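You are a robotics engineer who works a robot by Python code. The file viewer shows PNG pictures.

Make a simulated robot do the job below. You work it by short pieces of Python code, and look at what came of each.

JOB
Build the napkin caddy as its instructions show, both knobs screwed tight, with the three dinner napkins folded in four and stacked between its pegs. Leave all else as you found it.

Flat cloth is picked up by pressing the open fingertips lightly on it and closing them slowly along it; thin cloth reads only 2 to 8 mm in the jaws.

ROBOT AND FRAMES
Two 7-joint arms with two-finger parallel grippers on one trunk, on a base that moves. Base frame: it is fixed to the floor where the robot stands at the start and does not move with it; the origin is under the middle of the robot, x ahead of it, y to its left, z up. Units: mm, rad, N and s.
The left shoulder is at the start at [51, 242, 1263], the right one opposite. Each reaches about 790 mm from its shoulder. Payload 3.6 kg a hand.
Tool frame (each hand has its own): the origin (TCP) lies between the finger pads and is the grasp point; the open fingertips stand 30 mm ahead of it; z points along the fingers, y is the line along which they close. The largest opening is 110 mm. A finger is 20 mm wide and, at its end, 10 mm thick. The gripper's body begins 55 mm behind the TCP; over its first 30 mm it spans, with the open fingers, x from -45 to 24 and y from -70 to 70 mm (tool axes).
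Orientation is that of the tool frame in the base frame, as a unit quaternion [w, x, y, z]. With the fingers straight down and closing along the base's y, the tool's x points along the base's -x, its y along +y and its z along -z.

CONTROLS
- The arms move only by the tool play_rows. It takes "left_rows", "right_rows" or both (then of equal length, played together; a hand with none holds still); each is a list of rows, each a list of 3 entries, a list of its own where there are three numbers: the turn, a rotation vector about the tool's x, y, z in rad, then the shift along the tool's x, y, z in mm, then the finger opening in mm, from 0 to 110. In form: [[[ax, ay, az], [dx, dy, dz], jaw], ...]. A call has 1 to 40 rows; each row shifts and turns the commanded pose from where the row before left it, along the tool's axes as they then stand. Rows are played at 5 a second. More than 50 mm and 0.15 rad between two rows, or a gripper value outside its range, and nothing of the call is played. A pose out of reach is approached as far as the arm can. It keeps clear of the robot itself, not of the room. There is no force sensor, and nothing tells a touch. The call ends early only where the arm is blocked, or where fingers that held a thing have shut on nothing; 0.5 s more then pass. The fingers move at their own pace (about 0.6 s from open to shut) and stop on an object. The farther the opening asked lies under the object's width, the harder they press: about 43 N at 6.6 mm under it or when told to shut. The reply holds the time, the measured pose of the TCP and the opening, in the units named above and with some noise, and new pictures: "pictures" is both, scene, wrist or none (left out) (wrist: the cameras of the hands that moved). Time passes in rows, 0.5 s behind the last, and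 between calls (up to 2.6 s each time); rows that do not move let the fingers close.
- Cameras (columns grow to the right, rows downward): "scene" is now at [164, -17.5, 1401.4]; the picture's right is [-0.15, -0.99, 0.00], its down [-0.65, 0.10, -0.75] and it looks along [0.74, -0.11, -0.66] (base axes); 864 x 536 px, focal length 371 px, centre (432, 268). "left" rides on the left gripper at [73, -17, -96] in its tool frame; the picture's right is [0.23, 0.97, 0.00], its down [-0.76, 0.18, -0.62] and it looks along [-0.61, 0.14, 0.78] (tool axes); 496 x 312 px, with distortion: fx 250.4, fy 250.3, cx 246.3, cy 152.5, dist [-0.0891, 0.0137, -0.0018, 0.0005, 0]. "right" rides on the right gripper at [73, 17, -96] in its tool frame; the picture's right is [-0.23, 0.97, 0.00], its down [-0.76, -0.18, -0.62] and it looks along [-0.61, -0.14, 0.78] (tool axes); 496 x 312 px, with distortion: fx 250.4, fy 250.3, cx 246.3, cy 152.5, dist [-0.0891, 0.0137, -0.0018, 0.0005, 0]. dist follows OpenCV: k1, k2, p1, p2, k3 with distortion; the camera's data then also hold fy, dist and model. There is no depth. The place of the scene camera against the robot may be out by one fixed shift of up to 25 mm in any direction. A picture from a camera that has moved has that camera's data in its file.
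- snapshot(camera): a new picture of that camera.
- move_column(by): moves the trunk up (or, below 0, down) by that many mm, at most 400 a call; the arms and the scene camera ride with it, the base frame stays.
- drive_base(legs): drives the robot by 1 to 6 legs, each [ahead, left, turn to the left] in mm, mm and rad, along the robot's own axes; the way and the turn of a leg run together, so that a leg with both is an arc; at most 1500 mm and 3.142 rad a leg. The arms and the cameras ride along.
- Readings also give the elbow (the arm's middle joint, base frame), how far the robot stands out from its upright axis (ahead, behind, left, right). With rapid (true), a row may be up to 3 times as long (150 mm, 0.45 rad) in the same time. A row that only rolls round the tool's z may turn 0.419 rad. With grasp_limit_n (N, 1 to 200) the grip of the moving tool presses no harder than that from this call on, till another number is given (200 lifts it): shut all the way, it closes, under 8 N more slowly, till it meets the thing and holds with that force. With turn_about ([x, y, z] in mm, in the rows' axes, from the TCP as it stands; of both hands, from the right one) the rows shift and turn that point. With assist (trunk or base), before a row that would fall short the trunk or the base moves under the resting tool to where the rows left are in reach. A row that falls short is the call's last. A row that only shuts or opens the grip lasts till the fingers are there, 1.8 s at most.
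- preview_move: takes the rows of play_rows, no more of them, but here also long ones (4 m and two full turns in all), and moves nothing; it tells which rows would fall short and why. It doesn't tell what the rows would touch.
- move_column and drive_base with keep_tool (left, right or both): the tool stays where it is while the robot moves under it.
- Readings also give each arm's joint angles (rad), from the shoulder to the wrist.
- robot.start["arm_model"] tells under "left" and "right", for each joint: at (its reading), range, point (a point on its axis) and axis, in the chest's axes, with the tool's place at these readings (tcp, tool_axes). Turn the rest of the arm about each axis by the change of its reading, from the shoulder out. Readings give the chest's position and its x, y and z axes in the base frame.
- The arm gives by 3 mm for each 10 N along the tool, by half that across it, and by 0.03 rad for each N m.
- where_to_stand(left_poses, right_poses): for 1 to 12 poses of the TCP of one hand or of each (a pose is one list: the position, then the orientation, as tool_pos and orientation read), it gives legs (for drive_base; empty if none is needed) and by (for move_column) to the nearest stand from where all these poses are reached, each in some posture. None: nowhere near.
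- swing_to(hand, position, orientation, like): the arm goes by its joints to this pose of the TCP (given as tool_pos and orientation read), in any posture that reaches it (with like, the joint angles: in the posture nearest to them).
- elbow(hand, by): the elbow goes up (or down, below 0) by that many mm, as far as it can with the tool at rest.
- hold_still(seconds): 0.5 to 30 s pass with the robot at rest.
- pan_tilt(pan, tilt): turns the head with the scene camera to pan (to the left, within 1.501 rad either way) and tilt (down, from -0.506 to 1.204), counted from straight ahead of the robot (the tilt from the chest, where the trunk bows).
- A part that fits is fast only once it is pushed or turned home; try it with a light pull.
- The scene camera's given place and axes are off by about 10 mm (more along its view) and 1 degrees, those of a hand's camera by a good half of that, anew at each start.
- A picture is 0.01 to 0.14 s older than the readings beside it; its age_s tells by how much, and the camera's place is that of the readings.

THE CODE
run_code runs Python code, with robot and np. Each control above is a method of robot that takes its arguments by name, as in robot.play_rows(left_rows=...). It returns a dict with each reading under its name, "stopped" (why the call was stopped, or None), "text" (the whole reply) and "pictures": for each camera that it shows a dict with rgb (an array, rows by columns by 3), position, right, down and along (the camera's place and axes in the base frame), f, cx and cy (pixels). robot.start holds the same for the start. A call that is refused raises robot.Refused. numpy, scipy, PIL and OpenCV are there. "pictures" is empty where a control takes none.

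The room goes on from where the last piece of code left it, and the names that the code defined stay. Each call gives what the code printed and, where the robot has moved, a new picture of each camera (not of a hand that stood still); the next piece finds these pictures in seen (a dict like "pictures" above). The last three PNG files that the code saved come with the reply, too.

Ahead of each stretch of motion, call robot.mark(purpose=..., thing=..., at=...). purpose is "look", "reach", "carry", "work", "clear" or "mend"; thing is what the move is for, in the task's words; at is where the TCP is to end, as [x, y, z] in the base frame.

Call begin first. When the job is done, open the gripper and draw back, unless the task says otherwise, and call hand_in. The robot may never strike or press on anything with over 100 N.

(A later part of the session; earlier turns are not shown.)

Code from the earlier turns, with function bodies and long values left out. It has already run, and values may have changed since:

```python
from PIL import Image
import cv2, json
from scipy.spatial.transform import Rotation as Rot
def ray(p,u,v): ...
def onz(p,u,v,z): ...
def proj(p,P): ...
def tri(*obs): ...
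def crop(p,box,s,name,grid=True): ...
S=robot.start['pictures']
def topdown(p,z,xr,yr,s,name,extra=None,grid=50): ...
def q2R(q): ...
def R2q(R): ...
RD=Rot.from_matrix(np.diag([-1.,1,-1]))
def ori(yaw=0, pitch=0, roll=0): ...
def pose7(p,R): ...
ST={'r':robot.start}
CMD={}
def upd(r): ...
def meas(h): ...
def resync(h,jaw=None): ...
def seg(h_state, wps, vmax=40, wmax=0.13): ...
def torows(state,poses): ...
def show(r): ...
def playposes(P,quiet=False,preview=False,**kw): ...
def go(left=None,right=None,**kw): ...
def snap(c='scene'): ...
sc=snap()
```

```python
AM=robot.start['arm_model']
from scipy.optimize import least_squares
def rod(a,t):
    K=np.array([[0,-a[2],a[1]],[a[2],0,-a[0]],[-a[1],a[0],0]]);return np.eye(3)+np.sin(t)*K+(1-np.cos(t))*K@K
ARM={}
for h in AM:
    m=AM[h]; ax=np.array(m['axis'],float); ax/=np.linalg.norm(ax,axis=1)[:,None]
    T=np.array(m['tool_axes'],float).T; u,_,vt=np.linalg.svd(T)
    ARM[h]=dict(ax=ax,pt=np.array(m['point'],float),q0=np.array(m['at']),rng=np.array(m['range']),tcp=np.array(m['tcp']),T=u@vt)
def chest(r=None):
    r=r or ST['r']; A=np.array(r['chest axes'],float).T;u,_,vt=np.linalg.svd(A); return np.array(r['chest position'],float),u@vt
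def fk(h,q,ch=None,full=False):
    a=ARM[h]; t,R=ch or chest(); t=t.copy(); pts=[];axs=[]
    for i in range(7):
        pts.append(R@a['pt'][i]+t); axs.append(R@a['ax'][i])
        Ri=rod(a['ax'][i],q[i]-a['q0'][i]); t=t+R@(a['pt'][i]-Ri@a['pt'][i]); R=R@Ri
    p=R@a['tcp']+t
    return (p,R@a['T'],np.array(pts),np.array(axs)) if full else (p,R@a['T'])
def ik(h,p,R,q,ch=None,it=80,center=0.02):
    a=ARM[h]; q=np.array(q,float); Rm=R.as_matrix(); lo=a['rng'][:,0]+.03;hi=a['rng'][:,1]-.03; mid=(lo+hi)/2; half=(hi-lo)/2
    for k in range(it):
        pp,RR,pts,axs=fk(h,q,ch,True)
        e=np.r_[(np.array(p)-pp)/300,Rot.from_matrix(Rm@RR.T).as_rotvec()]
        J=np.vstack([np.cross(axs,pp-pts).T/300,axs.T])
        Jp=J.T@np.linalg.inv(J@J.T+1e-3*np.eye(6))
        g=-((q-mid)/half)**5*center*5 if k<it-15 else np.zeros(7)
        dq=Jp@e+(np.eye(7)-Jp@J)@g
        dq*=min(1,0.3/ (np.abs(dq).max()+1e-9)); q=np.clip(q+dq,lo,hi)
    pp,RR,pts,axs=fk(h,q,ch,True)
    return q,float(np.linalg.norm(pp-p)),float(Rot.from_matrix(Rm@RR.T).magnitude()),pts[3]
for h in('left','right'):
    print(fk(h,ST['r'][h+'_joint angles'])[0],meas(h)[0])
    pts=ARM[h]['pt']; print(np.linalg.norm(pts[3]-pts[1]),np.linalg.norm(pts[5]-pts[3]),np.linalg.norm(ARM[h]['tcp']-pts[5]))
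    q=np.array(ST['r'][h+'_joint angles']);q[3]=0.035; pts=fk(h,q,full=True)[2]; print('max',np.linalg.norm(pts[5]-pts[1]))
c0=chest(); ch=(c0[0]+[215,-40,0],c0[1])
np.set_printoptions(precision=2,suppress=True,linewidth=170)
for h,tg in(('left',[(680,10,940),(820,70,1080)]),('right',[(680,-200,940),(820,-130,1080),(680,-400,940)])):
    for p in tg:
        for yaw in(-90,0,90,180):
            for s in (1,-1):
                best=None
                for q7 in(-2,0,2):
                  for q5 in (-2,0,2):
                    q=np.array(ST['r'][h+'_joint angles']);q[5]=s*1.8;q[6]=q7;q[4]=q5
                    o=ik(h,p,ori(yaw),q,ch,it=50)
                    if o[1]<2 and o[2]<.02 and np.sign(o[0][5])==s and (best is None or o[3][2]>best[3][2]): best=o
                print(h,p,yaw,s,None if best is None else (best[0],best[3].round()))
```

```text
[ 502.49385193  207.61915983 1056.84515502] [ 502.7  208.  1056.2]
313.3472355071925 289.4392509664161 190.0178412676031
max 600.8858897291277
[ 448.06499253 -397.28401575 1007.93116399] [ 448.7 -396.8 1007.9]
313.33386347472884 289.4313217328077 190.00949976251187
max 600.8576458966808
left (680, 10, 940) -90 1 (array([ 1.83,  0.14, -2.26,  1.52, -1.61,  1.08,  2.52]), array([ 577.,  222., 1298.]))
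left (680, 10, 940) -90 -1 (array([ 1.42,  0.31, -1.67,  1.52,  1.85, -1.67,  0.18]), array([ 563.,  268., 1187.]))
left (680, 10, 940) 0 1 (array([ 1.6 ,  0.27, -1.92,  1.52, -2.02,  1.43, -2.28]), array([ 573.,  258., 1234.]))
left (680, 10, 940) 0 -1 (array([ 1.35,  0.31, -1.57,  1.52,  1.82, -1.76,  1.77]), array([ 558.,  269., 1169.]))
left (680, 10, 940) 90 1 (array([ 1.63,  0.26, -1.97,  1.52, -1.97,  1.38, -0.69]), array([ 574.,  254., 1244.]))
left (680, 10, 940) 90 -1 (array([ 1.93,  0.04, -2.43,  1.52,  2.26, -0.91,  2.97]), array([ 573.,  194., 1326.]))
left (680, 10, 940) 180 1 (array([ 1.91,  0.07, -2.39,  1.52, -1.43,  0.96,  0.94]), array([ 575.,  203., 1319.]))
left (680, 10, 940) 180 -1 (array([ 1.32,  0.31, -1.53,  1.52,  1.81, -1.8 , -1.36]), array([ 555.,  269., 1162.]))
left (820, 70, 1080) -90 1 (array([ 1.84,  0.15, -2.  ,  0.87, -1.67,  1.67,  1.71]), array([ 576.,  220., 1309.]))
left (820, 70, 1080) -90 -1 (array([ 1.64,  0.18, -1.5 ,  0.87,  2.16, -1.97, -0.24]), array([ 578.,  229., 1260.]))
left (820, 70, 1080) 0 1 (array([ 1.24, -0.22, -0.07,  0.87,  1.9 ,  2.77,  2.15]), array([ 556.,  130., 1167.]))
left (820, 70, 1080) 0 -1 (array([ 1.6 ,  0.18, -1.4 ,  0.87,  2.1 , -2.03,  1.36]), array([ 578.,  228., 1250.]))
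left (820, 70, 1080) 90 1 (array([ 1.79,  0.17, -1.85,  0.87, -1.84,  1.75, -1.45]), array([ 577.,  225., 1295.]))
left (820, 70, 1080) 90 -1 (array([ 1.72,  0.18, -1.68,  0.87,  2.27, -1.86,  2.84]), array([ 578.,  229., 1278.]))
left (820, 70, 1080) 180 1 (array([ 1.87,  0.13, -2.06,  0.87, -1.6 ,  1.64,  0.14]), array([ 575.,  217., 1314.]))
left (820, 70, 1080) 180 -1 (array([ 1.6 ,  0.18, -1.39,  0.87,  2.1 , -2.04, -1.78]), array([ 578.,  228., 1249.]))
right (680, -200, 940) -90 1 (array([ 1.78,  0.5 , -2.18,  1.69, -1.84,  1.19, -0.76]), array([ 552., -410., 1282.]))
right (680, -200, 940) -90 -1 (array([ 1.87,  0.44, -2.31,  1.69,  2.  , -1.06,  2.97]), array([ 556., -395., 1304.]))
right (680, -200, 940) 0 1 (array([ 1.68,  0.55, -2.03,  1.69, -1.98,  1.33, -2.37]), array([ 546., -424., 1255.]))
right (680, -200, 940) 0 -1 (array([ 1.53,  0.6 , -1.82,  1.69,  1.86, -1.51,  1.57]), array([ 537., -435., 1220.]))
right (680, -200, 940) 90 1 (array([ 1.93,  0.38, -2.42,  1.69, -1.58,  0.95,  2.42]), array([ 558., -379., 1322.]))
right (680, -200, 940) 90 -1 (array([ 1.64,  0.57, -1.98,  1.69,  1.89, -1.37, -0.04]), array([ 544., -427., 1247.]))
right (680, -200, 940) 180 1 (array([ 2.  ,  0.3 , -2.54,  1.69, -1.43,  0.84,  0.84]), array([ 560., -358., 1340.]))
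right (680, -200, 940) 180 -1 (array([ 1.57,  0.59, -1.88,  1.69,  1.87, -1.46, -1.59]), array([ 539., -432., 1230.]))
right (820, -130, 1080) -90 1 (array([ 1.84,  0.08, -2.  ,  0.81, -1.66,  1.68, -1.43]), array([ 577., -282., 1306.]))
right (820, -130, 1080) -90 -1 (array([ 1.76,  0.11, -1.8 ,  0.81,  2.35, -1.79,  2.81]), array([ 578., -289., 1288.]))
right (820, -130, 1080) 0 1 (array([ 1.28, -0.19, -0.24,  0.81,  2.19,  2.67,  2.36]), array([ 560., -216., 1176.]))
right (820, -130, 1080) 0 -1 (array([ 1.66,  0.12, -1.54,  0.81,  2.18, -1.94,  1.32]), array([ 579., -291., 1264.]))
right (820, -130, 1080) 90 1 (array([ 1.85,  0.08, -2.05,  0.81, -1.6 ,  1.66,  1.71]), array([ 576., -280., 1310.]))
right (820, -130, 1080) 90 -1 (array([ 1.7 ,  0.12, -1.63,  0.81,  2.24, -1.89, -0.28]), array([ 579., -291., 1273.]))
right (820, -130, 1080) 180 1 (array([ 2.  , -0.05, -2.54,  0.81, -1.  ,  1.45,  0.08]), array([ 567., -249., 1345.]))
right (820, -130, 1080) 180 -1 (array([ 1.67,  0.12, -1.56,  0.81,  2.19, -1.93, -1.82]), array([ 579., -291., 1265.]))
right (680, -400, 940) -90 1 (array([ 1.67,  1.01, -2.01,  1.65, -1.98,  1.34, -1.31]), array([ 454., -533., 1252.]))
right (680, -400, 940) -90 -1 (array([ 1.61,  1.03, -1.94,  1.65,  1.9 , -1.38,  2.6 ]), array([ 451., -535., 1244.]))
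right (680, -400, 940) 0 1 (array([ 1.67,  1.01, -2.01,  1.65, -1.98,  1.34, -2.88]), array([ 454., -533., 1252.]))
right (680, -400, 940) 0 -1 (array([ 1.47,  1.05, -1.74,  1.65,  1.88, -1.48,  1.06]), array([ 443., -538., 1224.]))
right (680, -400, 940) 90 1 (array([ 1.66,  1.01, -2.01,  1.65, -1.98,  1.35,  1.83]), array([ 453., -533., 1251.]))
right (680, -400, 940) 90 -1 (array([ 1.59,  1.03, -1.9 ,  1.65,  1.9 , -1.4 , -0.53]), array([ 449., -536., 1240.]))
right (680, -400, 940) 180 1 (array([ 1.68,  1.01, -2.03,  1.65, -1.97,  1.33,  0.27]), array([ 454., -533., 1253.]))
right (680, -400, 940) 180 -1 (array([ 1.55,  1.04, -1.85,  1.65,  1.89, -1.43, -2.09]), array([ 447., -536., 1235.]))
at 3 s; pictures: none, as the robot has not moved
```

```python
for x in (750,800,850,900,950,1000,1050):
    r=robot.where_to_stand(right_poses=[pose7([x,-200,945],ori())],left_poses=[pose7([x,200,945],ori())]); print(x,r['text'].replace('\n',' '))
for x in (620,660,700,740,780,820):
    p=np.array([x,242,945.]); 
    r=robot.preview_move(left_rows=torows(CMD['left'],[(p,ori(),110)])); print(x,r['text'].replace('\n',' | '))
_=topdown(sc,910,(300,1200),(-1000,700),0.9,'a.png')
```

```text
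750 legs: [[225.0, 0.0, 0.0]] by: -100.0
800 legs: [[225.0, 0.0, 0.0]] by: -200.0
850 legs: [[225.0, 0.0, 0.0]] by: -300.0
900 legs: [[225.0, 0.0, 0.0]] by: -300.0
950 legs: None by: None
1000 legs: None by: None
1050 legs: None by: None
620 every row is in reach
660 left hand would fall short: row 1 (row 1: the arm is stretched; short by 21.0 mm and 0.0 rad; the last pose is in reach with the trunk moved by -50.0 mm; with assist the robot looks for a place from which the rows are in reach)
700 left hand would fall short: row 1 (row 1: the arm is stretched; short by 62.0 mm and 0.0 rad; the last pose is in reach with the trunk moved by -150.0 mm; with assist the robot looks for a place from which the rows are in reach)
740 left hand would fall short: row 1 (row 1: the arm is stretched; short by 104.0 mm and 0.0 rad; the last pose is in reach with the trunk moved by -300.0 mm; with assist the robot looks for a place from which the rows are in reach)
780 left hand would fall short: row 1 (row 1: the arm is stretched; short by 141.0 mm and 0.0 rad; no clear posture reaches the last pose from here; it does with the base 100.0 mm ahead and 0.0 to the left and the trunk moved by -300.0; with assist the robot looks for a place from which the rows are in reach)
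820 left hand would fall short: row 1 (row 1: the arm is stretched; short by 181.0 mm and 0.0 rad; no clear posture reaches the last pose from here; it does with the base 200.0 mm ahead and 0.0 to the left and the trunk moved by -150.0; with assist the robot looks for a place from which the rows are in reach)
at 3 s; pictures: scene, a.png
```

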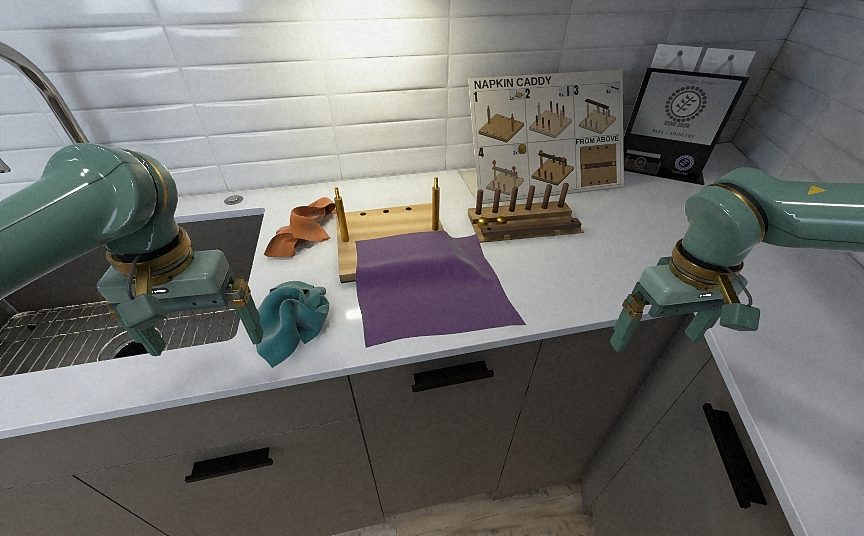

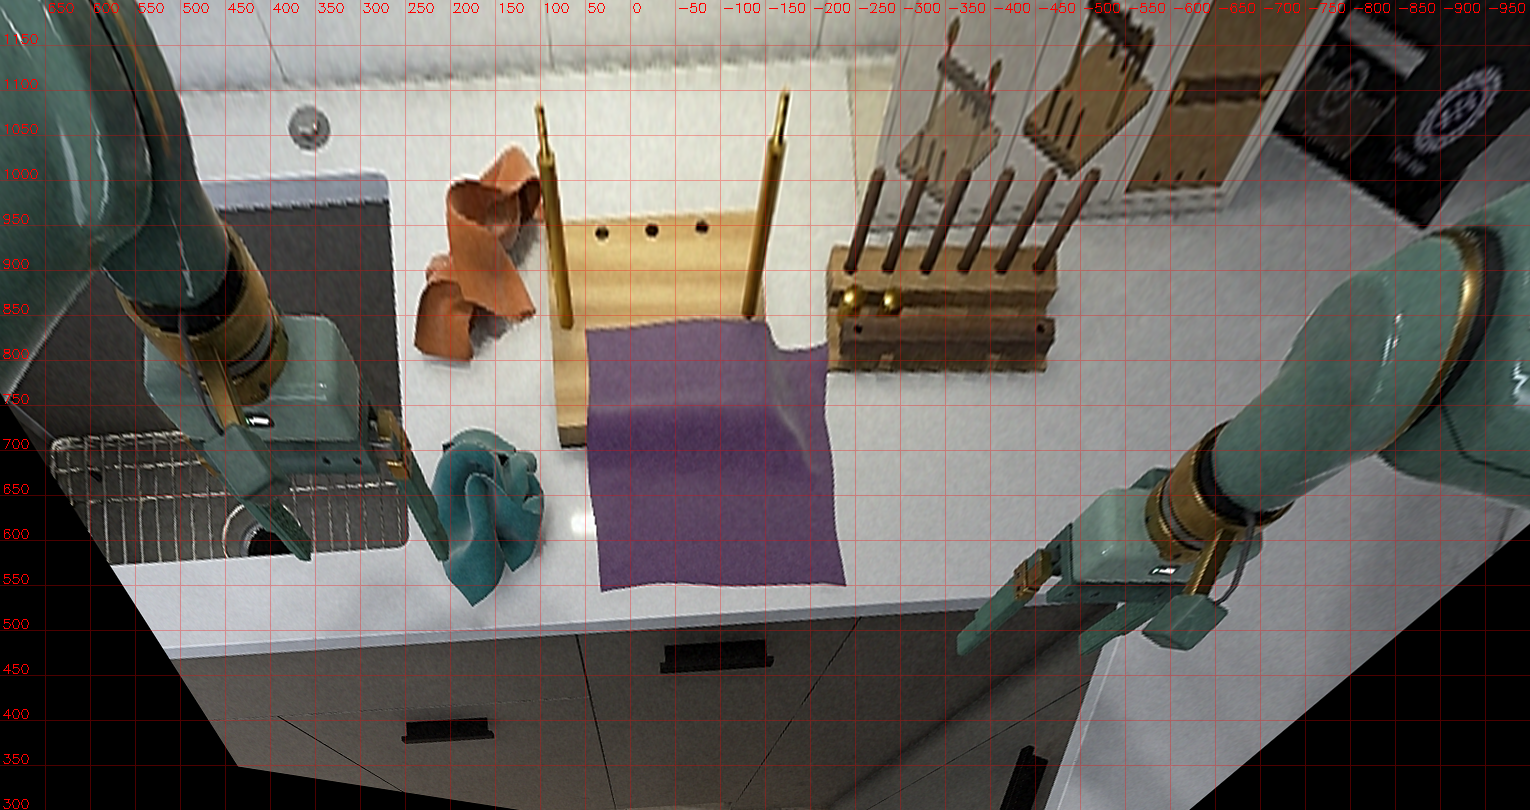

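```python
sc0=sc
robot.mark(purpose='reach',thing='purple napkin',at=[718,148,1057])
r=upd(robot.drive_base(legs=[[215,-60,0]])); print(r['text'])
sc1=r['pictures']['scene']
for h in('left','right'): resync(h)
robot.mark(purpose='look',thing='napkins and caddy',at=[718,148,1057])
r=upd(robot.pan_tilt(pan=0.0,tilt=0.93)); print(r['text'])
sc2=r['pictures']['scene']
print({a:b for a,b in sc1.items() if a!='rgb'});print({a:b for a,b in sc2.items() if a!='rgb'})
crop(sc1,(0,0,864,536),2,'a.png');crop(sc2,(0,0,864,536),2,'b.png')
```

```text
time_s: 6.1
left_tool_pos: [715.6, 138.8, 1056.3]
left_orientation: [-0.001, 0.011, 1.0, 0.001]
left_opening: 109.9
left_joint angles: [1.368, 0.668, -1.204, 1.637, 2.133, -2.204, 1.677]
left_elbow: [520.3, 346.9, 1198.0]
right_tool_pos: [652.3, -465.1, 1007.7]
right_orientation: [-0.003, 0.006, 1.0, 0.003]
right_opening: 109.9
right_joint angles: [2.044, 1.112, -2.288, 1.74, -1.848, 1.4, -3.0]
right_elbow: [406.0, -575.9, 1304.2]
trunk travel left (down, up): [-378.0, 386.0]
robot x, y, heading: [211.3, -63.2, -0.016]
stands out: [560.0, 320.0, 490.0, 590.0]
chest position: [241.7, -62.5, 1264.1]
chest axes: [[0.996, -0.015, -0.0881], [0.0151, 0.9999, 0.0004], [0.088, -0.0017, 0.9961]]
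head pan, tilt: [-0.154, 0.719]
time_s: 7.3
left_tool_pos: [714.8, 139.3, 1056.3]
left_orientation: [-0.001, 0.011, 1.0, 0.001]
left_opening: 109.9
left_joint angles: [1.367, 0.668, -1.204, 1.637, 2.133, -2.204, 1.677]
left_elbow: [520.1, 347.9, 1198.0]
right_tool_pos: [651.5, -464.8, 1008.3]
right_orientation: [-0.002, 0.006, 1.0, 0.003]
right_opening: 109.9
right_joint angles: [2.044, 1.112, -2.288, 1.74, -1.848, 1.4, -3.0]
right_elbow: [406.0, -575.9, 1304.2]
trunk travel left (down, up): [-378.0, 386.0]
robot x, y, heading: [211.1, -63.2, -0.016]
stands out: [560.0, 320.0, 490.0, 580.0]
chest position: [240.9, -62.1, 1264.1]
chest axes: [[0.9961, -0.015, -0.0874], [0.0151, 0.9999, 0.0001], [0.0874, -0.0014, 0.9962]]
head pan, tilt: [-0.002, 0.932]
{'position': array([ 373.8,  -82.1, 1400.8]), 'right': array([-0.17, -0.99, -0.  ]), 'down': array([-0.65,  0.11, -0.75]), 'along': array([ 0.74, -0.13, -0.66]), 'f': 370.8, 'cx': 432.0, 'cy': 268.0, 'age_s': 0.041}
{'position': array([ 357.6,  -64.1, 1378.2]), 'right': array([-0.02, -1.  , -0.  ]), 'down': array([-0.8 ,  0.01, -0.6 ]), 'along': array([ 0.6 , -0.01, -0.8 ]), 'f': 370.8, 'cx': 432.0, 'cy': 268.0, 'age_s': 0.045}
at 7 s; pictures: scene, right, left, a.png, b.png
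```

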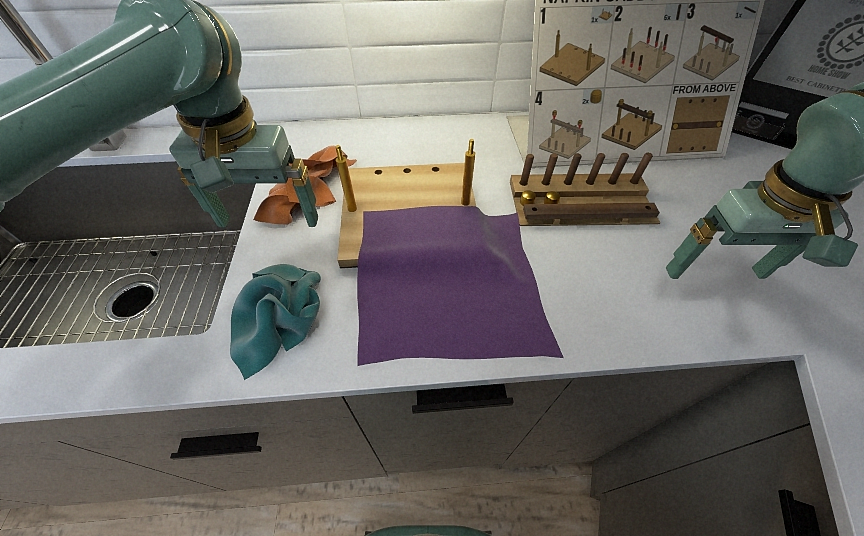

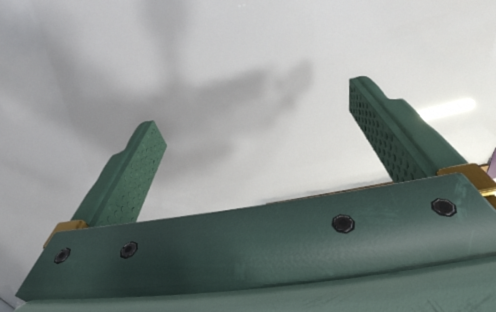

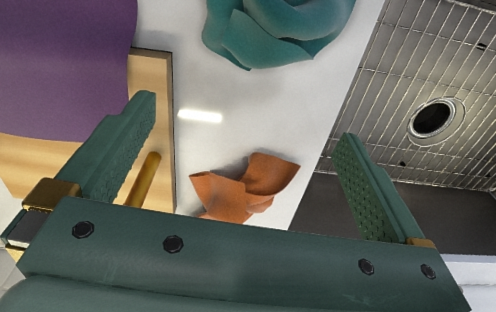

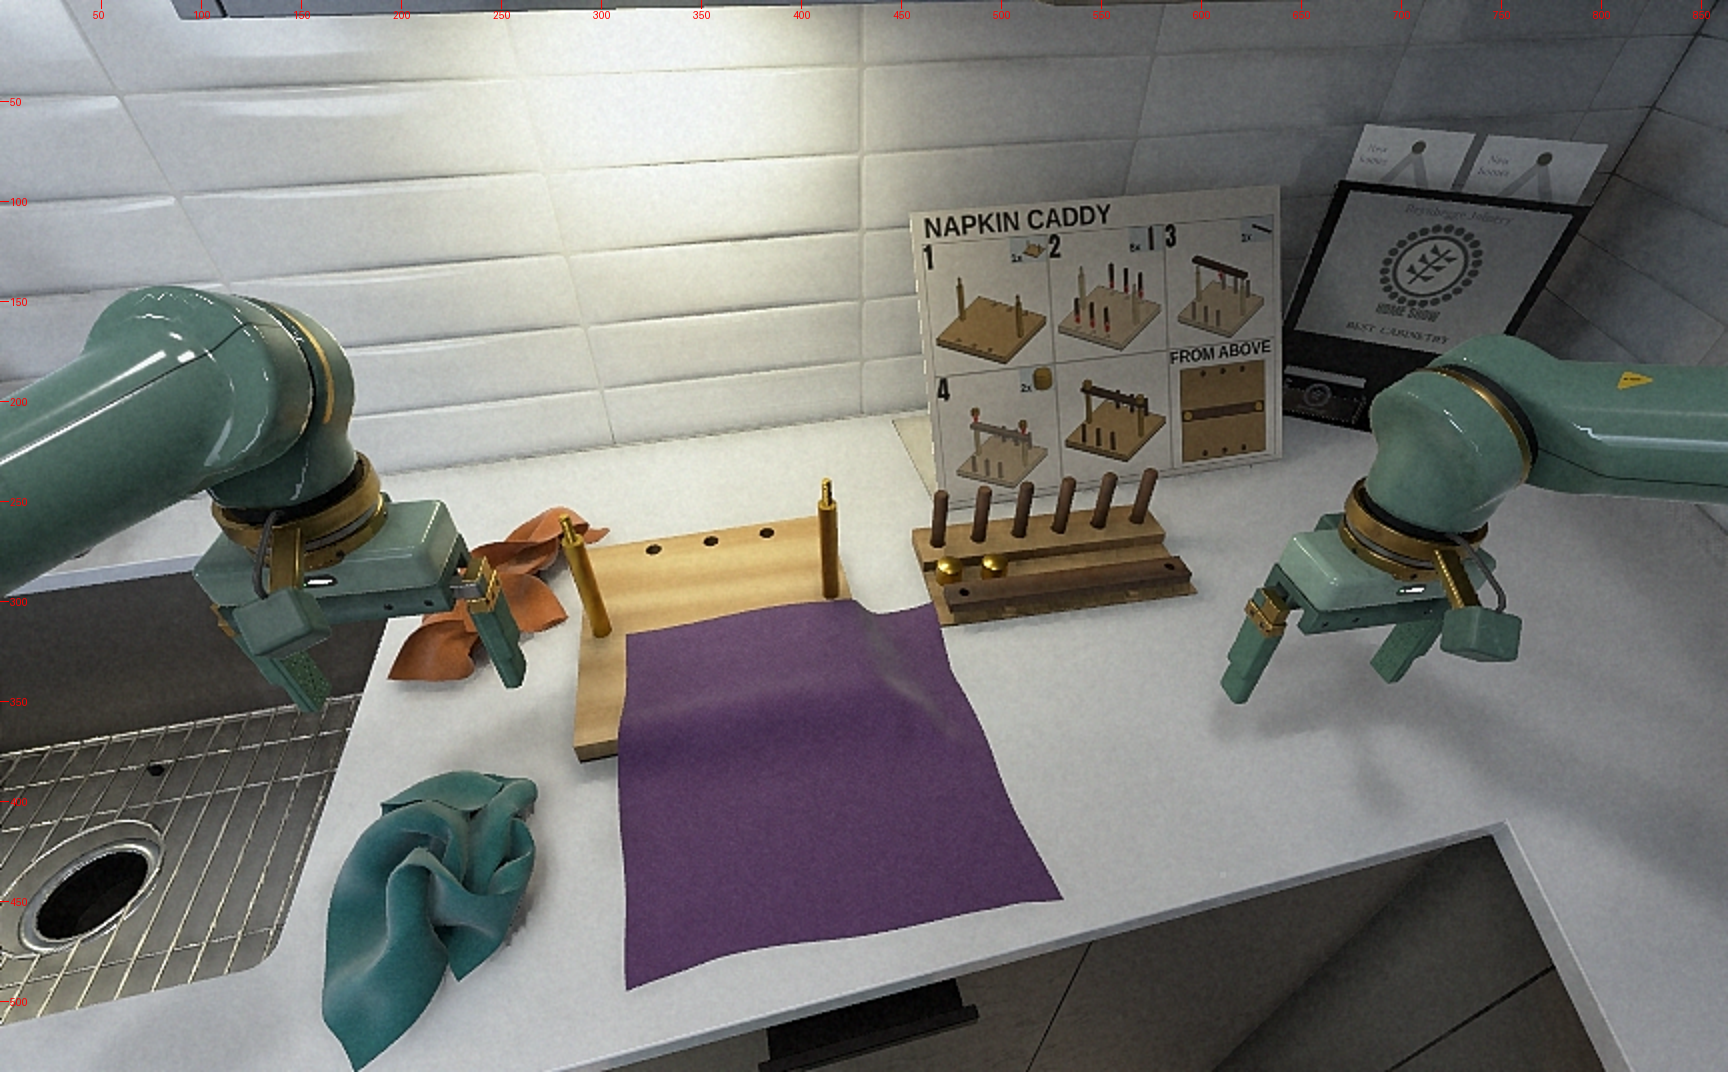

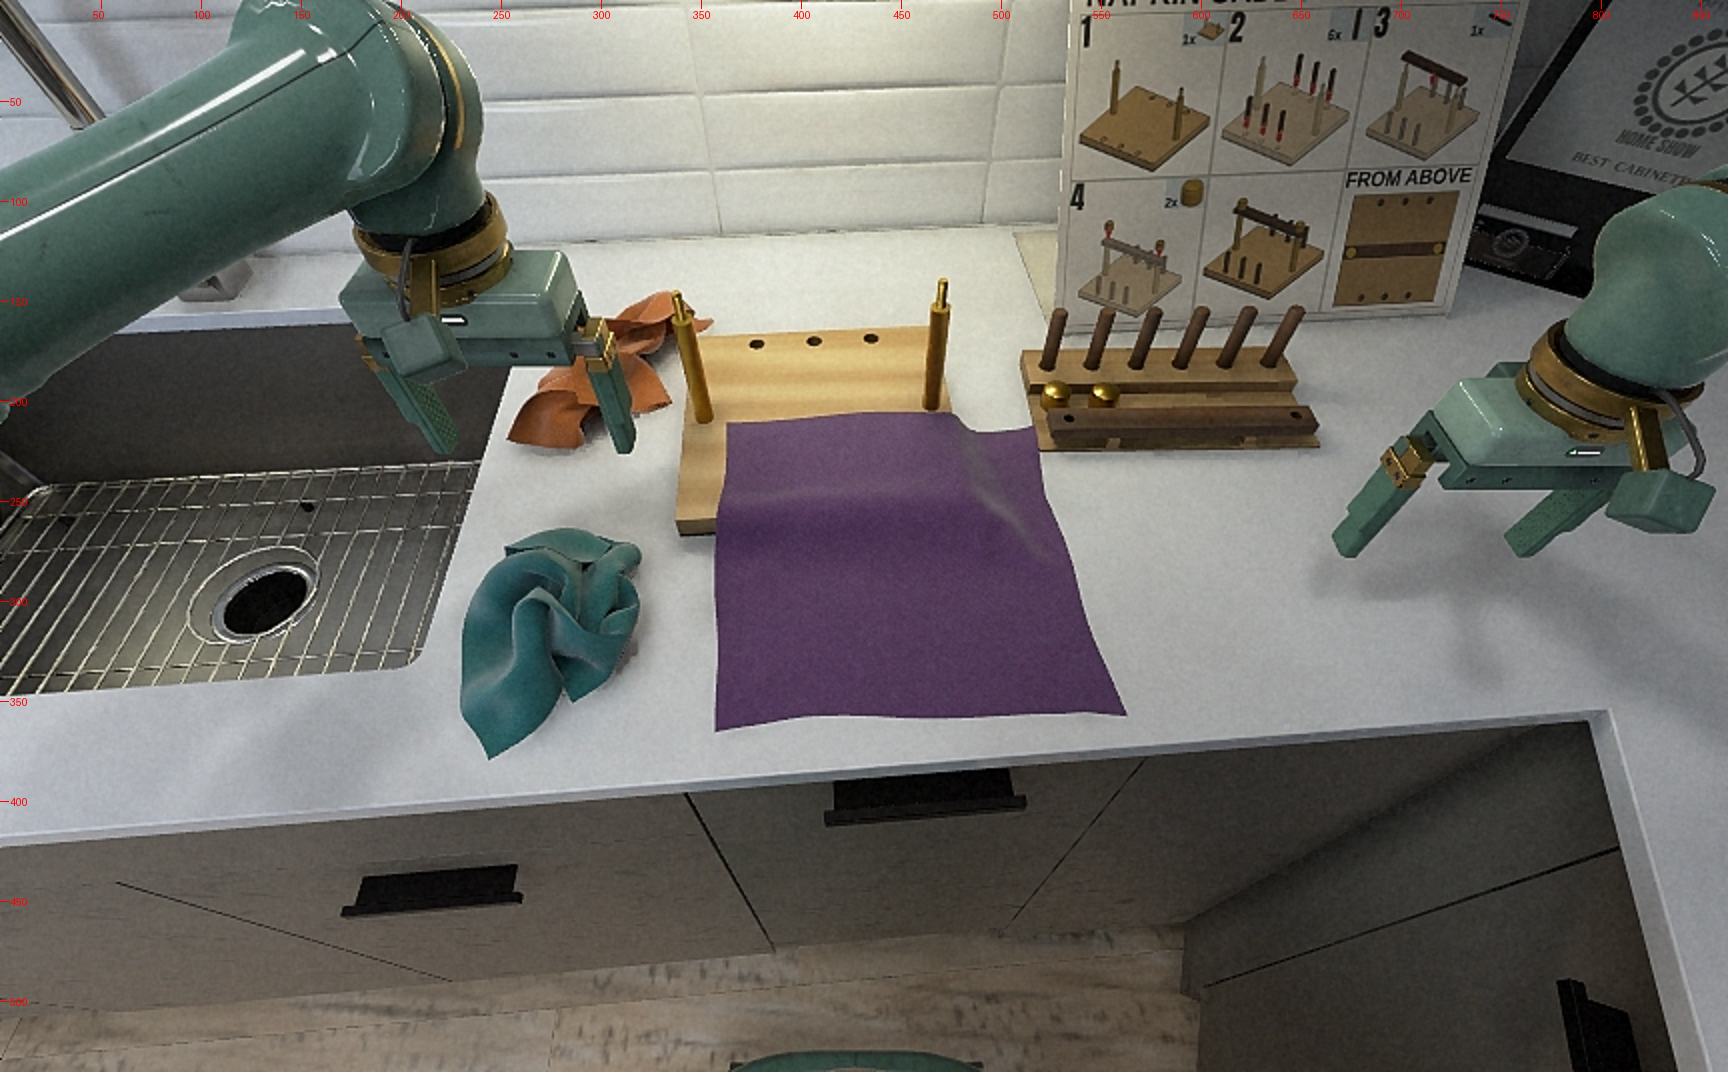

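```python
def snapavg(c='scene',n=4):
    ps=[snap(c) for _ in range(n)]
    p=dict(ps[-1]); p['rgb']=np.mean([q['rgb'].astype(float) for q in ps],0).round().astype(np.uint8)
    for k in('position','right','down','along'): p[k]=np.mean([q[k] for q in ps],0)
    p['cam']=c; p['state']={h:meas(h) for h in('left','right')}
    return p
sc2=snapavg(); l2=snapavg('left'); r2=snapavg('right')
def mosaic(items,name,s=10,half=12,cols=6):
    from PIL import ImageDraw
    W=2*half*s; rows=(len(items)+cols-1)//cols
    M=Image.new('RGB',(cols*(W+4),rows*(W+4)),(0,0,0))
    for i,it in enumerate(items):
        p,u,v=it[:3]; lab=it[3] if len(it)>3 else ''
        x0,y0=int(round(u))-half,int(round(v))-half
        im=Image.fromarray(p['rgb']).crop((x0,y0,x0+2*half,y0+2*half)).resize((W,W),Image.BICUBIC)
        d=ImageDraw.Draw(im); X,Y=(u-x0+.5)*s,(v-y0+.5)*s
        for a,b in((3,9),(-3,-9)):
            d.line([(X+a,Y),(X+b,Y)],fill=(255,0,0)); d.line([(X,Y+a),(X,Y+b)],fill=(255,0,0))
        d.text((3,3),'%s %.1f,%.1f'%(lab,u,v),fill=(255,0,0))
        M.paste(im,((i%cols)*(W+4),(i//cols)*(W+4)))
    M.save(name)
OBS={
'pNL':[(sc0,366,346.5),(sc1,313,494.5),(sc2,357.5,365),(S['left'],59.5,73)],
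'pNR':[(sc0,525.5,324),(sc1,530.5,449),(sc2,563,357),(S['right'],239.5,161.5)],
'tN':[(sc0,272.5,367),(sc2,244,379),(S['left'],201,86.5)],
'oN':[(sc0,263.5,254),(sc1,193.5,338.5),(sc2,253,219),(l2,300,166)],
'oM':[(sc0,329.5,237.5),(sc1,283,309.5),(sc2,335,201),(l2,189,175)],
'h1':[(sc0,362.7,214),(sc1,326.5,274.5),(sc2,378,171.7)],
'h3':[(sc0,408.2,208.3),(sc1,383,266),(sc2,435,169)],
'cNL':[(sc0,339.5,275),(sc1,287,373),(sc2,337.5,260),(l2,170,54)],
'barR':[(sc0,572.5,220.5),(sc1,584.3,282.7),(sc2,647.7,207)],
'barL':[(sc0,488.7,228.3),(sc1,481.7,295.7),(sc2,534.3,209)],
'corner':[(sc1,752.5,410.5),(sc2,803,354.5),(S['right'],80,187.5)],
}
mosaic([(p,u,v,k) for k,o in OBS.items() for p,u,v in o],'a.png',cols=7)
for k,o in OBS.items(): print(k,tri(*o))
crop(l2,(0,0,496,312),3,'b.png')
```

```text
pNL (array([547.3,  30.2, 914.6]), [5.5, 0.4, 1.3, 7.1])
pNR (array([ 559.5, -246.7,  901. ]), [3.0, 2.0, 1.5, 6.2])
tN (array([533.1, 173.5, 912. ]), [6.2, 2.4, 8.5])
oN (array([836.4, 248.1, 896. ]), [1.1, 6.3, 5.3, 11.5])
oM (array([861.5, 103.1, 913. ]), [7.0, 3.6, 3.5, 13.9])
h1 (array([943.7,  32.1, 907.6]), [0.5, 0.7, 0.2])
h3 (array([946.9, -79.5, 910.6]), [0.1, 0.6, 0.6])
cNL (array([717.5,  76.3, 920.7]), [3.2, 2.0, 2.4, 7.2])
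barR (array([ 830. , -453.5,  914.5]), [0.9, 0.2, 0.9])
barL (array([ 829.8, -252.1,  913.7]), [0.9, 0.3, 1.0])
corner (array([ 555.3, -575.2,  903.3]), [1.9, 2.4, 4.2])
at 7 s; pictures: a.png, b.png
```

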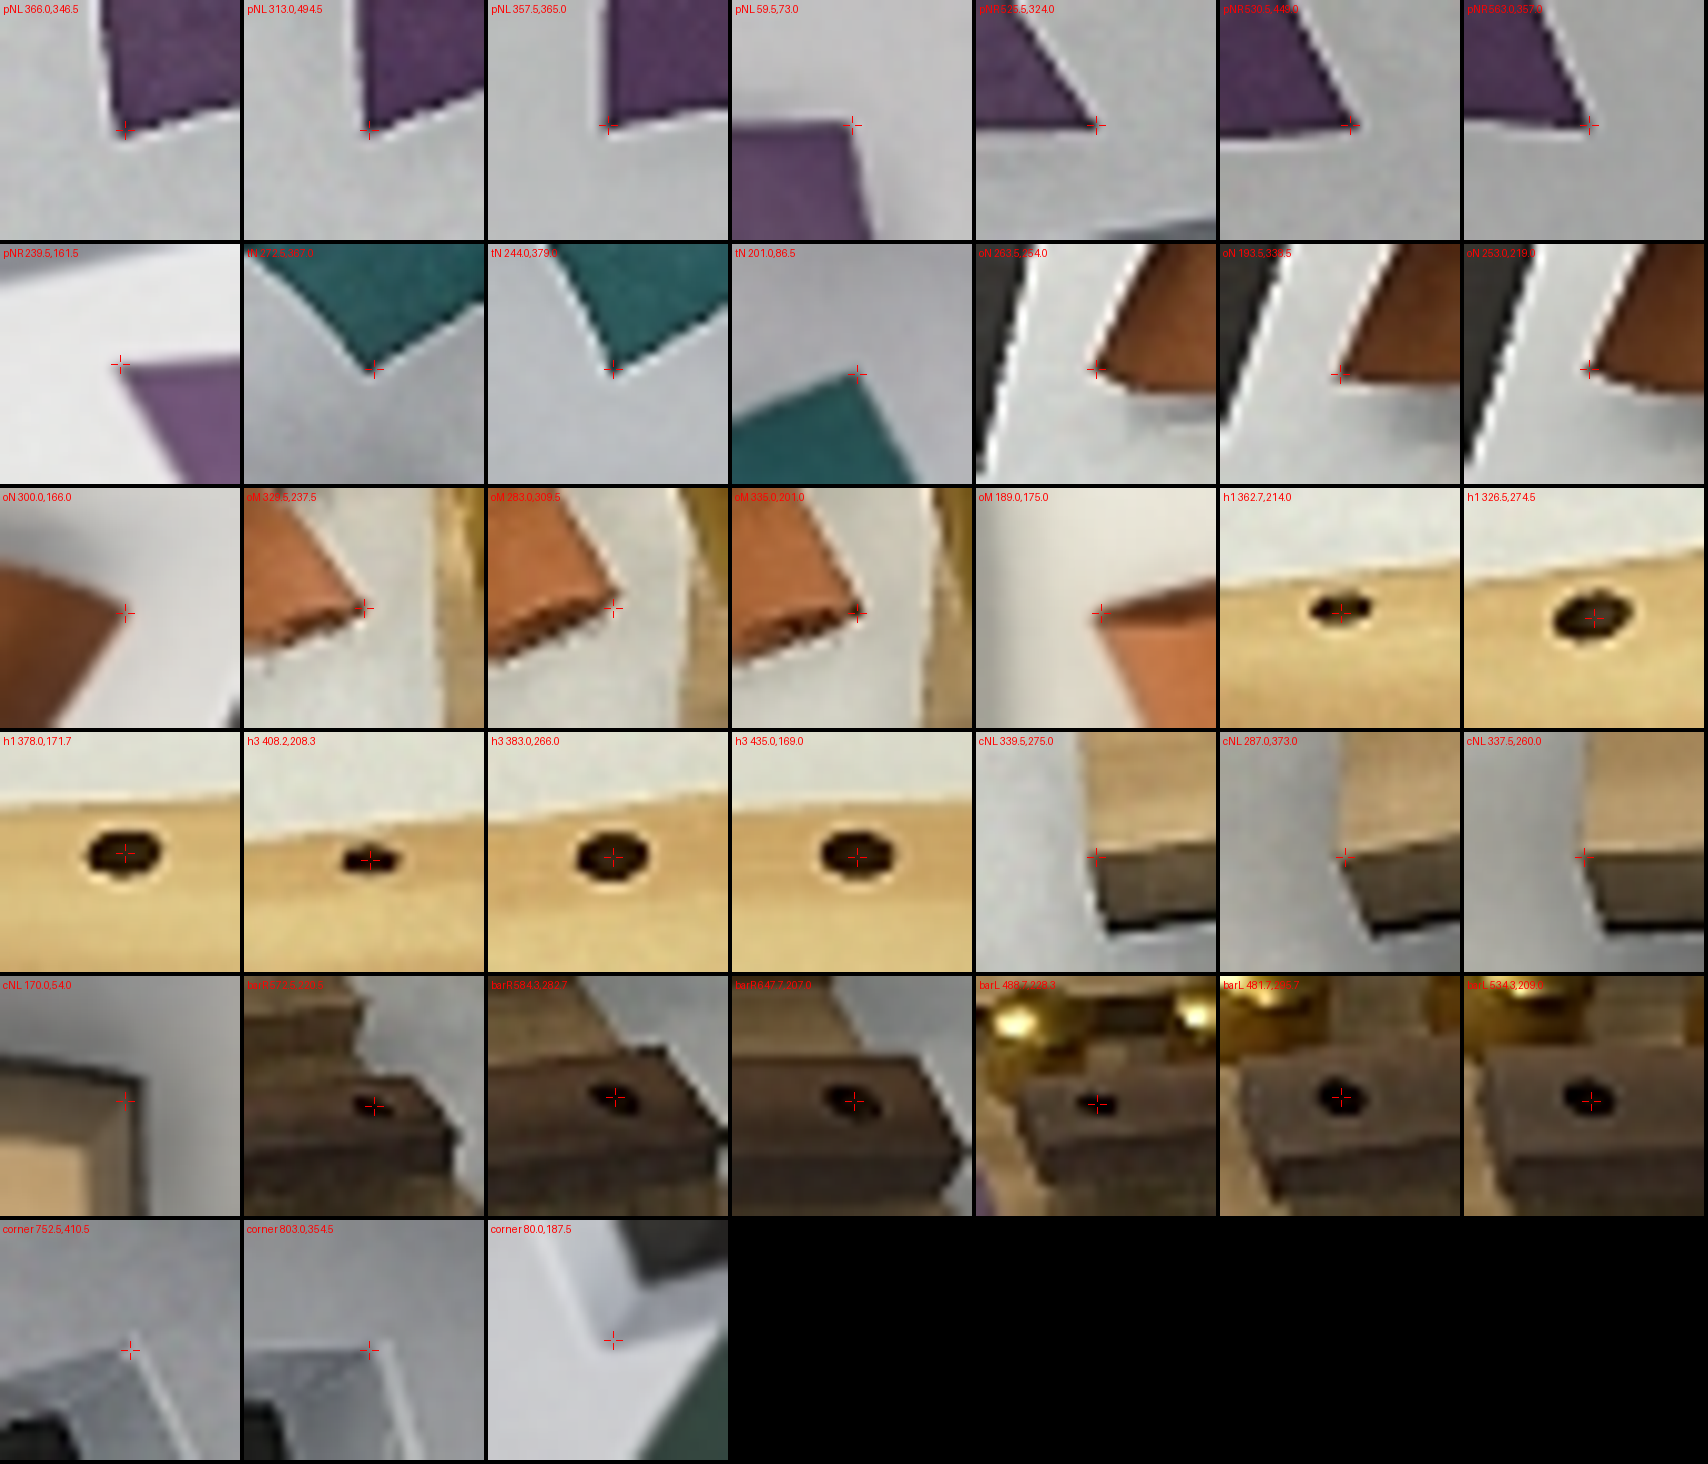

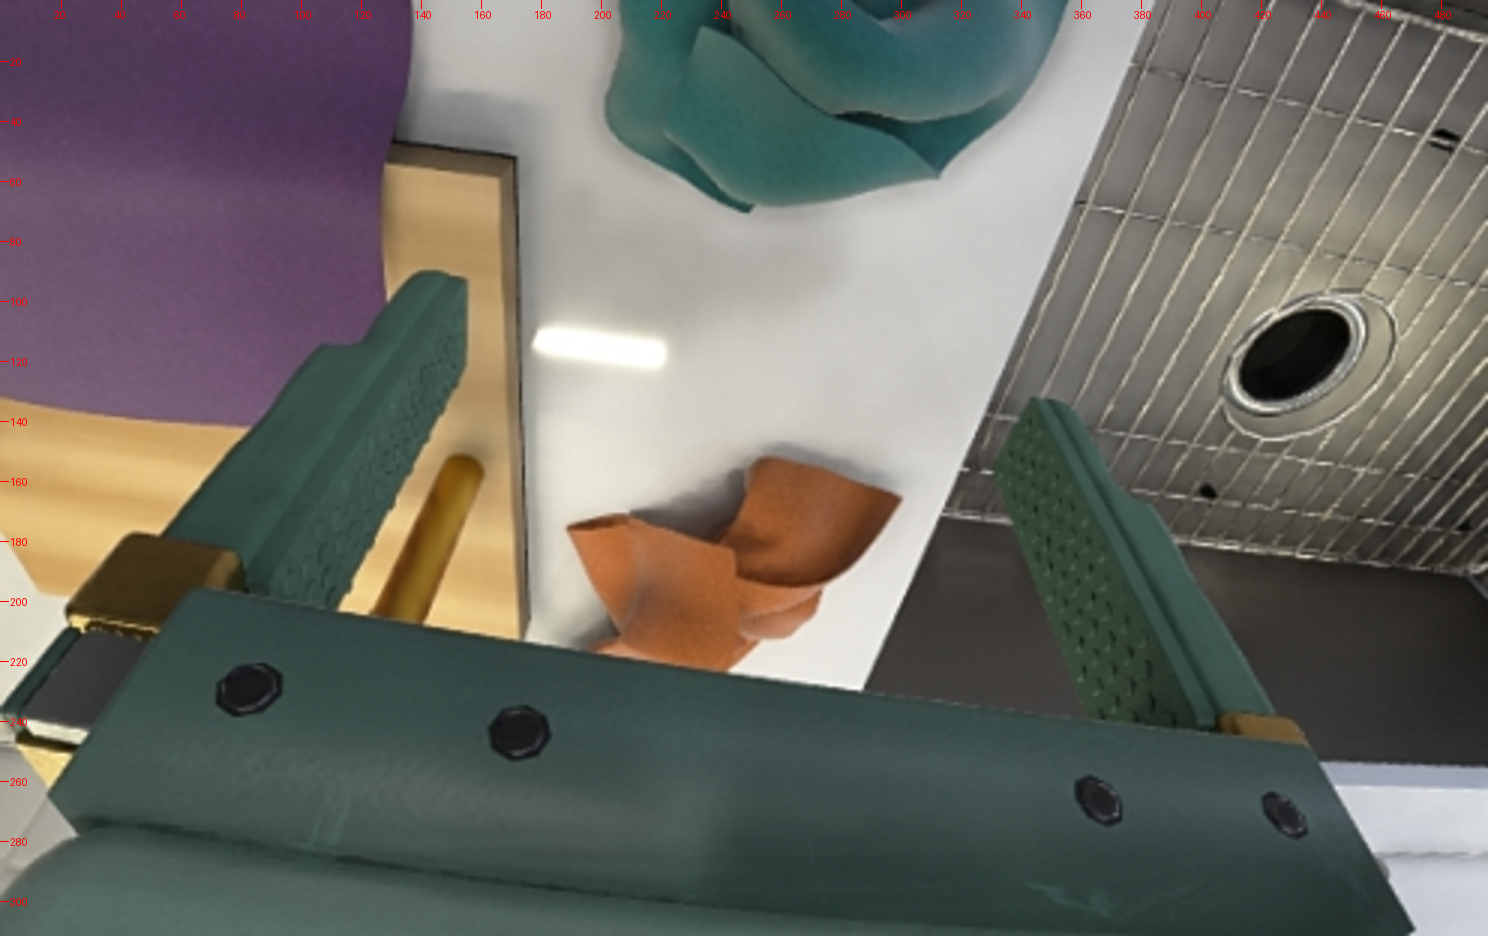

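```python
def toolpts(state,pts):
    p,R,j=state; return p+R.apply(np.array(pts,float))
def tipc(j): return [(10,-j/2,30),(-10,-j/2,30),(10,j/2,30),(-10,j/2,30)]
def overlay(p,P,box,s,name,lines=None):
    from PIL import ImageDraw
    crop(p,box,s,name); im=Image.open(name); d=ImageDraw.Draw(im)
    uv=np.atleast_2d(proj(p,P)); X=(uv-np.array(box[:2])+.5)*s
    for x,y in X: d.line([(x-5,y),(x+5,y)],fill=(255,0,0)); d.line([(x,y-5),(x,y+5)],fill=(255,0,0))
    for a,b in (lines or []): d.line([tuple(X[a]),tuple(X[b])],fill=(0,255,0))
    im.save(name)
it=[]
for p,h in((l2,'left'),(r2,'right')):
    uv=proj(p,toolpts(p['state'][h],tipc(110))); it+=[(p,u,v,h) for u,v in uv]
mosaic(it,'a.png',s=10,half=18,cols=4)
it=[]
for h in('left','right'):
    uv=proj(sc2,toolpts(sc2['state'][h],[(10,-55,30),(10,55,30)])); it+=[(sc2,u,v,h) for u,v in uv]
mosaic(it,'b.png',s=10,half=20,cols=4)
```

```text
at 7 s; pictures: a.png, b.png
```

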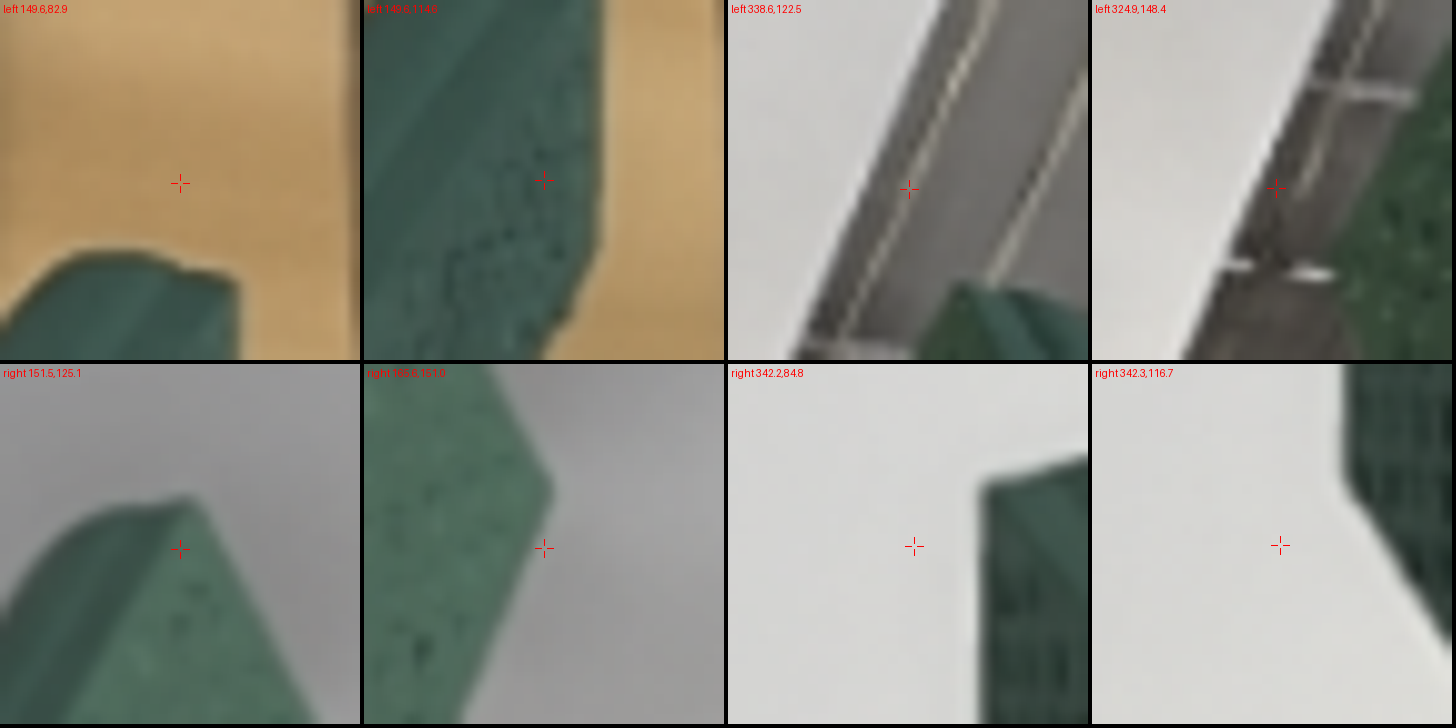

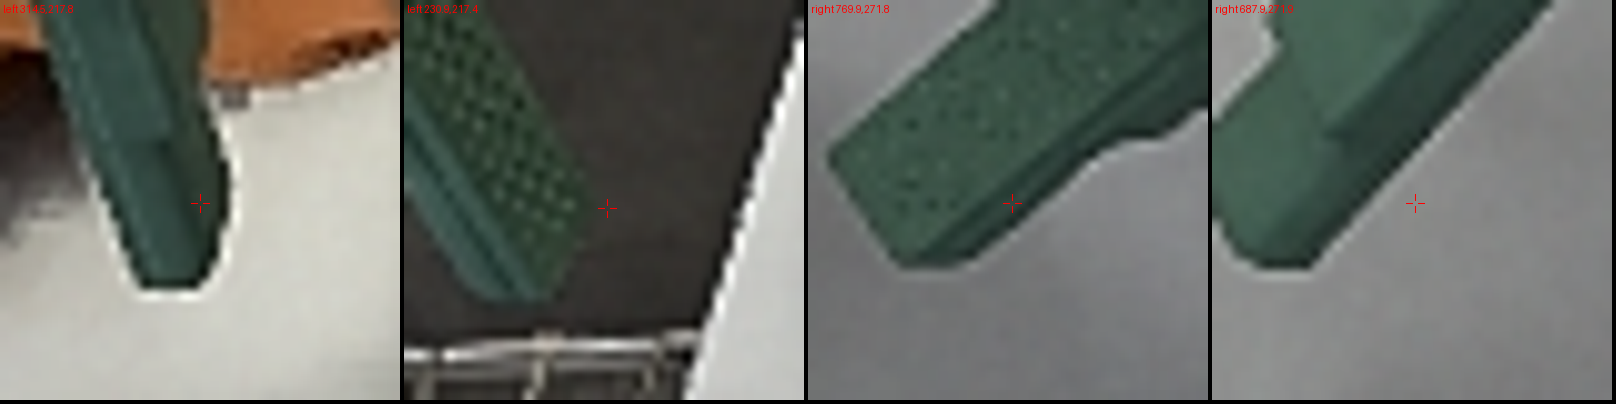

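```python
for p,c in((sc0,'scene'),(sc1,'scene'),(S['scene'],'scene'),(S['left'],'left'),(S['right'],'right')): p['cam']=c
CAL={c:np.zeros(6) for c in('scene','left','right')}
def cal(p,x=None):
    if p.get('calibrated') and x is None: p=p['rawp']
    x=CAL[p['cam']] if x is None else x
    M=np.array([p['right'],p['down'],p['along']]).T; u,_,vt=np.linalg.svd(M); M=u@vt
    M2=M@Rot.from_rotvec(x[3:]).as_matrix()
    q=dict(p); q['position']=np.array(p['position'])+M@x[:3]; q['right'],q['down'],q['along']=M2.T; q['calibrated']=True; q['rawp']=p
    return q
OBS={
'pNL':[(sc0,365.8,346.8),(sc1,312.8,494.8),(sc2,357.7,365.3),(S['left'],59.3,72.8)],
'pNR':[(sc0,525.8,324),(sc1,531.3,449.2),(sc2,563,357.2),(S['right'],239.2,161.7)],
'tN':[(sc0,272.2,367.3),(sc2,244,379.4),(S['left'],201,86.3)],
'oN':[(sc0,263.5,254),(sc1,193.5,338.7),(sc2,253,219.2),(l2,300.2,165.8)],
'h1':[(sc0,362.7,213.7),(sc1,326.3,274.3),(sc2,377.9,171.8)],
'h3':[(sc0,408.2,208.3),(sc1,382.9,265.9),(sc2,435,168.8)],
'cNL':[(sc0,339.6,275),(sc1,286.6,373),(sc2,337.6,259.8),(l2,165.5,58.5)],
'cNLb':[(sc0,340.5,282.7),(sc1,289.7,381.2),(sc2,339.7,267.5),(l2,171.5,52)],
'barR':[(sc0,572.4,220.6),(sc1,584.3,282.8),(sc2,647.6,207.1)],
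'barL':[(sc0,488.6,228.3),(sc1,481.7,295.8),(sc2,534.2,208.8)],
'corner':[(sc1,753,409.8),(sc2,804,354.5),(S['right'],80,188)],
}
TAB={'pNL':2,'pNR':2,'cNLb':0,'corner':0}
KN=[]  # (pic, world point, u, v, sigma px)
for p,h,uv in((l2,'left',[(155.4,93.0),(155.3,121.5),(343.8,131.7),(330.0,155.3)]),(r2,'right',[(152.6,119.7),(166.6,145.3),(349.0,78.5),(348.7,110.2)])):
    for P,(u,v) in zip(toolpts(p['state'][h],[(9.6,-55,30),(-9.6,-55,30),(9.6,55,30),(-9.6,55,30)]),uv): KN.append((p,P,u,v,0.7))
for h,uv in(('left',[(315,226),(224,226.5)]),('right',[(759.5,278),(677.5,277.5)])):
    for P,(u,v) in zip(toolpts(sc2['state'][h],[(9.6,-55,30),(9.6,55,30)]),uv): KN.append((sc2,P,u,v,2.5))
ZT_PRIOR=[905,50]
def BA(OBS,KN,verbose=True):
    names=list(OBS); pics={}
    for o in OBS.values():
        for p,u,v in o: pics.setdefault(id(p),len(pics))
    X0=np.concatenate([np.r_[CAL[c]] for c in('scene','left','right')]+[[905]]+[tri(*[(cal(p),u,v) for p,u,v in OBS[k]])[0] for k in names]+[np.zeros(6*len(pics))])
    off=19+3*len(names)
    def f(X):
        C=dict(zip(('scene','left','right'),X[:18].reshape(3,6))); zt=X[18]; P=X[19:off].reshape(-1,3); E=X[off:].reshape(-1,6); res=[]; cache={}
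        def cp(p):
            if id(p) not in cache: cache[id(p)]=cal(p,C[p['cam']]+E[pics[id(p)]])
            return cache[id(p)]
        for k,Pk in zip(names,P):
            for p,u,v in OBS[k]: res+=list((proj(cp(p),Pk)-(u,v))/0.5)
            if k in TAB: res.append((Pk[2]-zt-TAB[k])/1.0)
        for p,Pk,u,v,s in KN: res+=list((proj(cal(p,C[p['cam']]),Pk)-(u,v))/s)
        res+=list(C['scene']/[12,12,14,.015,.015,.015])
        for c in('left','right'): res+=list(C[c]/[4,4,5,.009,.009,.009])
        for o in OBS.values():
            for p,u,v in o: cache[('c',pics[id(p)])]=p['cam']
        for i in range(len(pics)): res+=list(E[i]/([1,1,1,.002,.002,.002] if cache[('c',i)]=='scene' else [2,2,2,.004,.004,.004]))
        res.append((zt-ZT_PRIOR[0])/ZT_PRIOR[1])
        return np.array(res)
    s=least_squares(f,X0,x_scale='jac'); X=s.x; sd=np.sqrt(np.diag(np.linalg.inv(s.jac.T@s.jac)))
    for i,c in enumerate(('scene','left','right')):
        CAL[c]=X[6*i:6*i+6].copy(); print(c,X[6*i:6*i+3],np.degrees(X[6*i+3:6*i+6]),'sd',sd[6*i:6*i+3],np.degrees(sd[6*i+3:6*i+6]))
    print('zt',X[18],sd[18],'cost',2*s.cost,len(s.fun)-len(X))
    PT=dict(zip(names,X[19:off].reshape(-1,3)))
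    if verbose:
        for k in names: print(k,PT[k],tri(*[(cal(p),u,v) for p,u,v in OBS[k]])[1])
        print([ (proj(cal(p),Pk)-(u,v)).round(1).tolist() for p,Pk,u,v,s in KN])
    return PT,X[18]
PT,ZT=BA(OBS,KN)
_=topdown(cal(sc2),ZT,(450,1100),(-600,400),1.6,'a.png')
```

```text
scene [ 7.7  -1.19 -3.73] [0.92 0.2  0.19] sd [2.81 3.45 1.96] [0.36 0.23 0.19]
left [-3.27 -4.91 -0.2 ] [-0.02  0.02 -0.23] sd [1.19 1.14 0.57] [0.44 0.4  0.19]
right [-0.83  2.18  3.88] [-0.27 -0.41 -0.24] sd [1.01 0.97 0.53] [0.38 0.34 0.18]
zt 909.9509771147825 2.2622114878382393 cost 26.820070713341146 71
pNL [554.84  22.18 911.72] [0.3, 0.6, 1.4, 1.6]
pNR [ 560.63 -254.23  911.78] [0.5, 0.7, 0.9, 0.7]
tN [539.28 168.03 910.71] [0.8, 1.3, 0.8]
oN [817.35 225.75 926.57] [0.5, 0.8, 0.2, 1.3]
h1 [935.44  18.47 931.54] [0.2, 0.2, 0.1]
h3 [939.28 -90.92 933.74] [0.3, 0.2, 0.1]
cNL [720.42  66.97 930.93] [0.9, 0.7, 0.6, 0.5]
cNLb [720.65  67.58 910.41] [0.8, 0.8, 0.9, 1.0]
barR [ 824.39 -458.29  934.62] [0.8, 0.6, 0.6]
barL [ 823.24 -259.36  935.53] [0.2, 0.3, 0.4]
corner [ 558.8  -584.49  909.9 ] [0.7, 0.3, 0.4]
[[0.2, -0.8], [-0.2, 0.4], [-0.2, -0.1], [-0.0, 0.5], [0.2, -0.1], [-0.1, 0.1], [-0.1, -0.1], [-0.1, 0.1], [-6.7, -0.7], [1.3, -1.4], [-0.2, -0.7], [0.8, 0.1]]
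at 7 s; pictures: a.png
```

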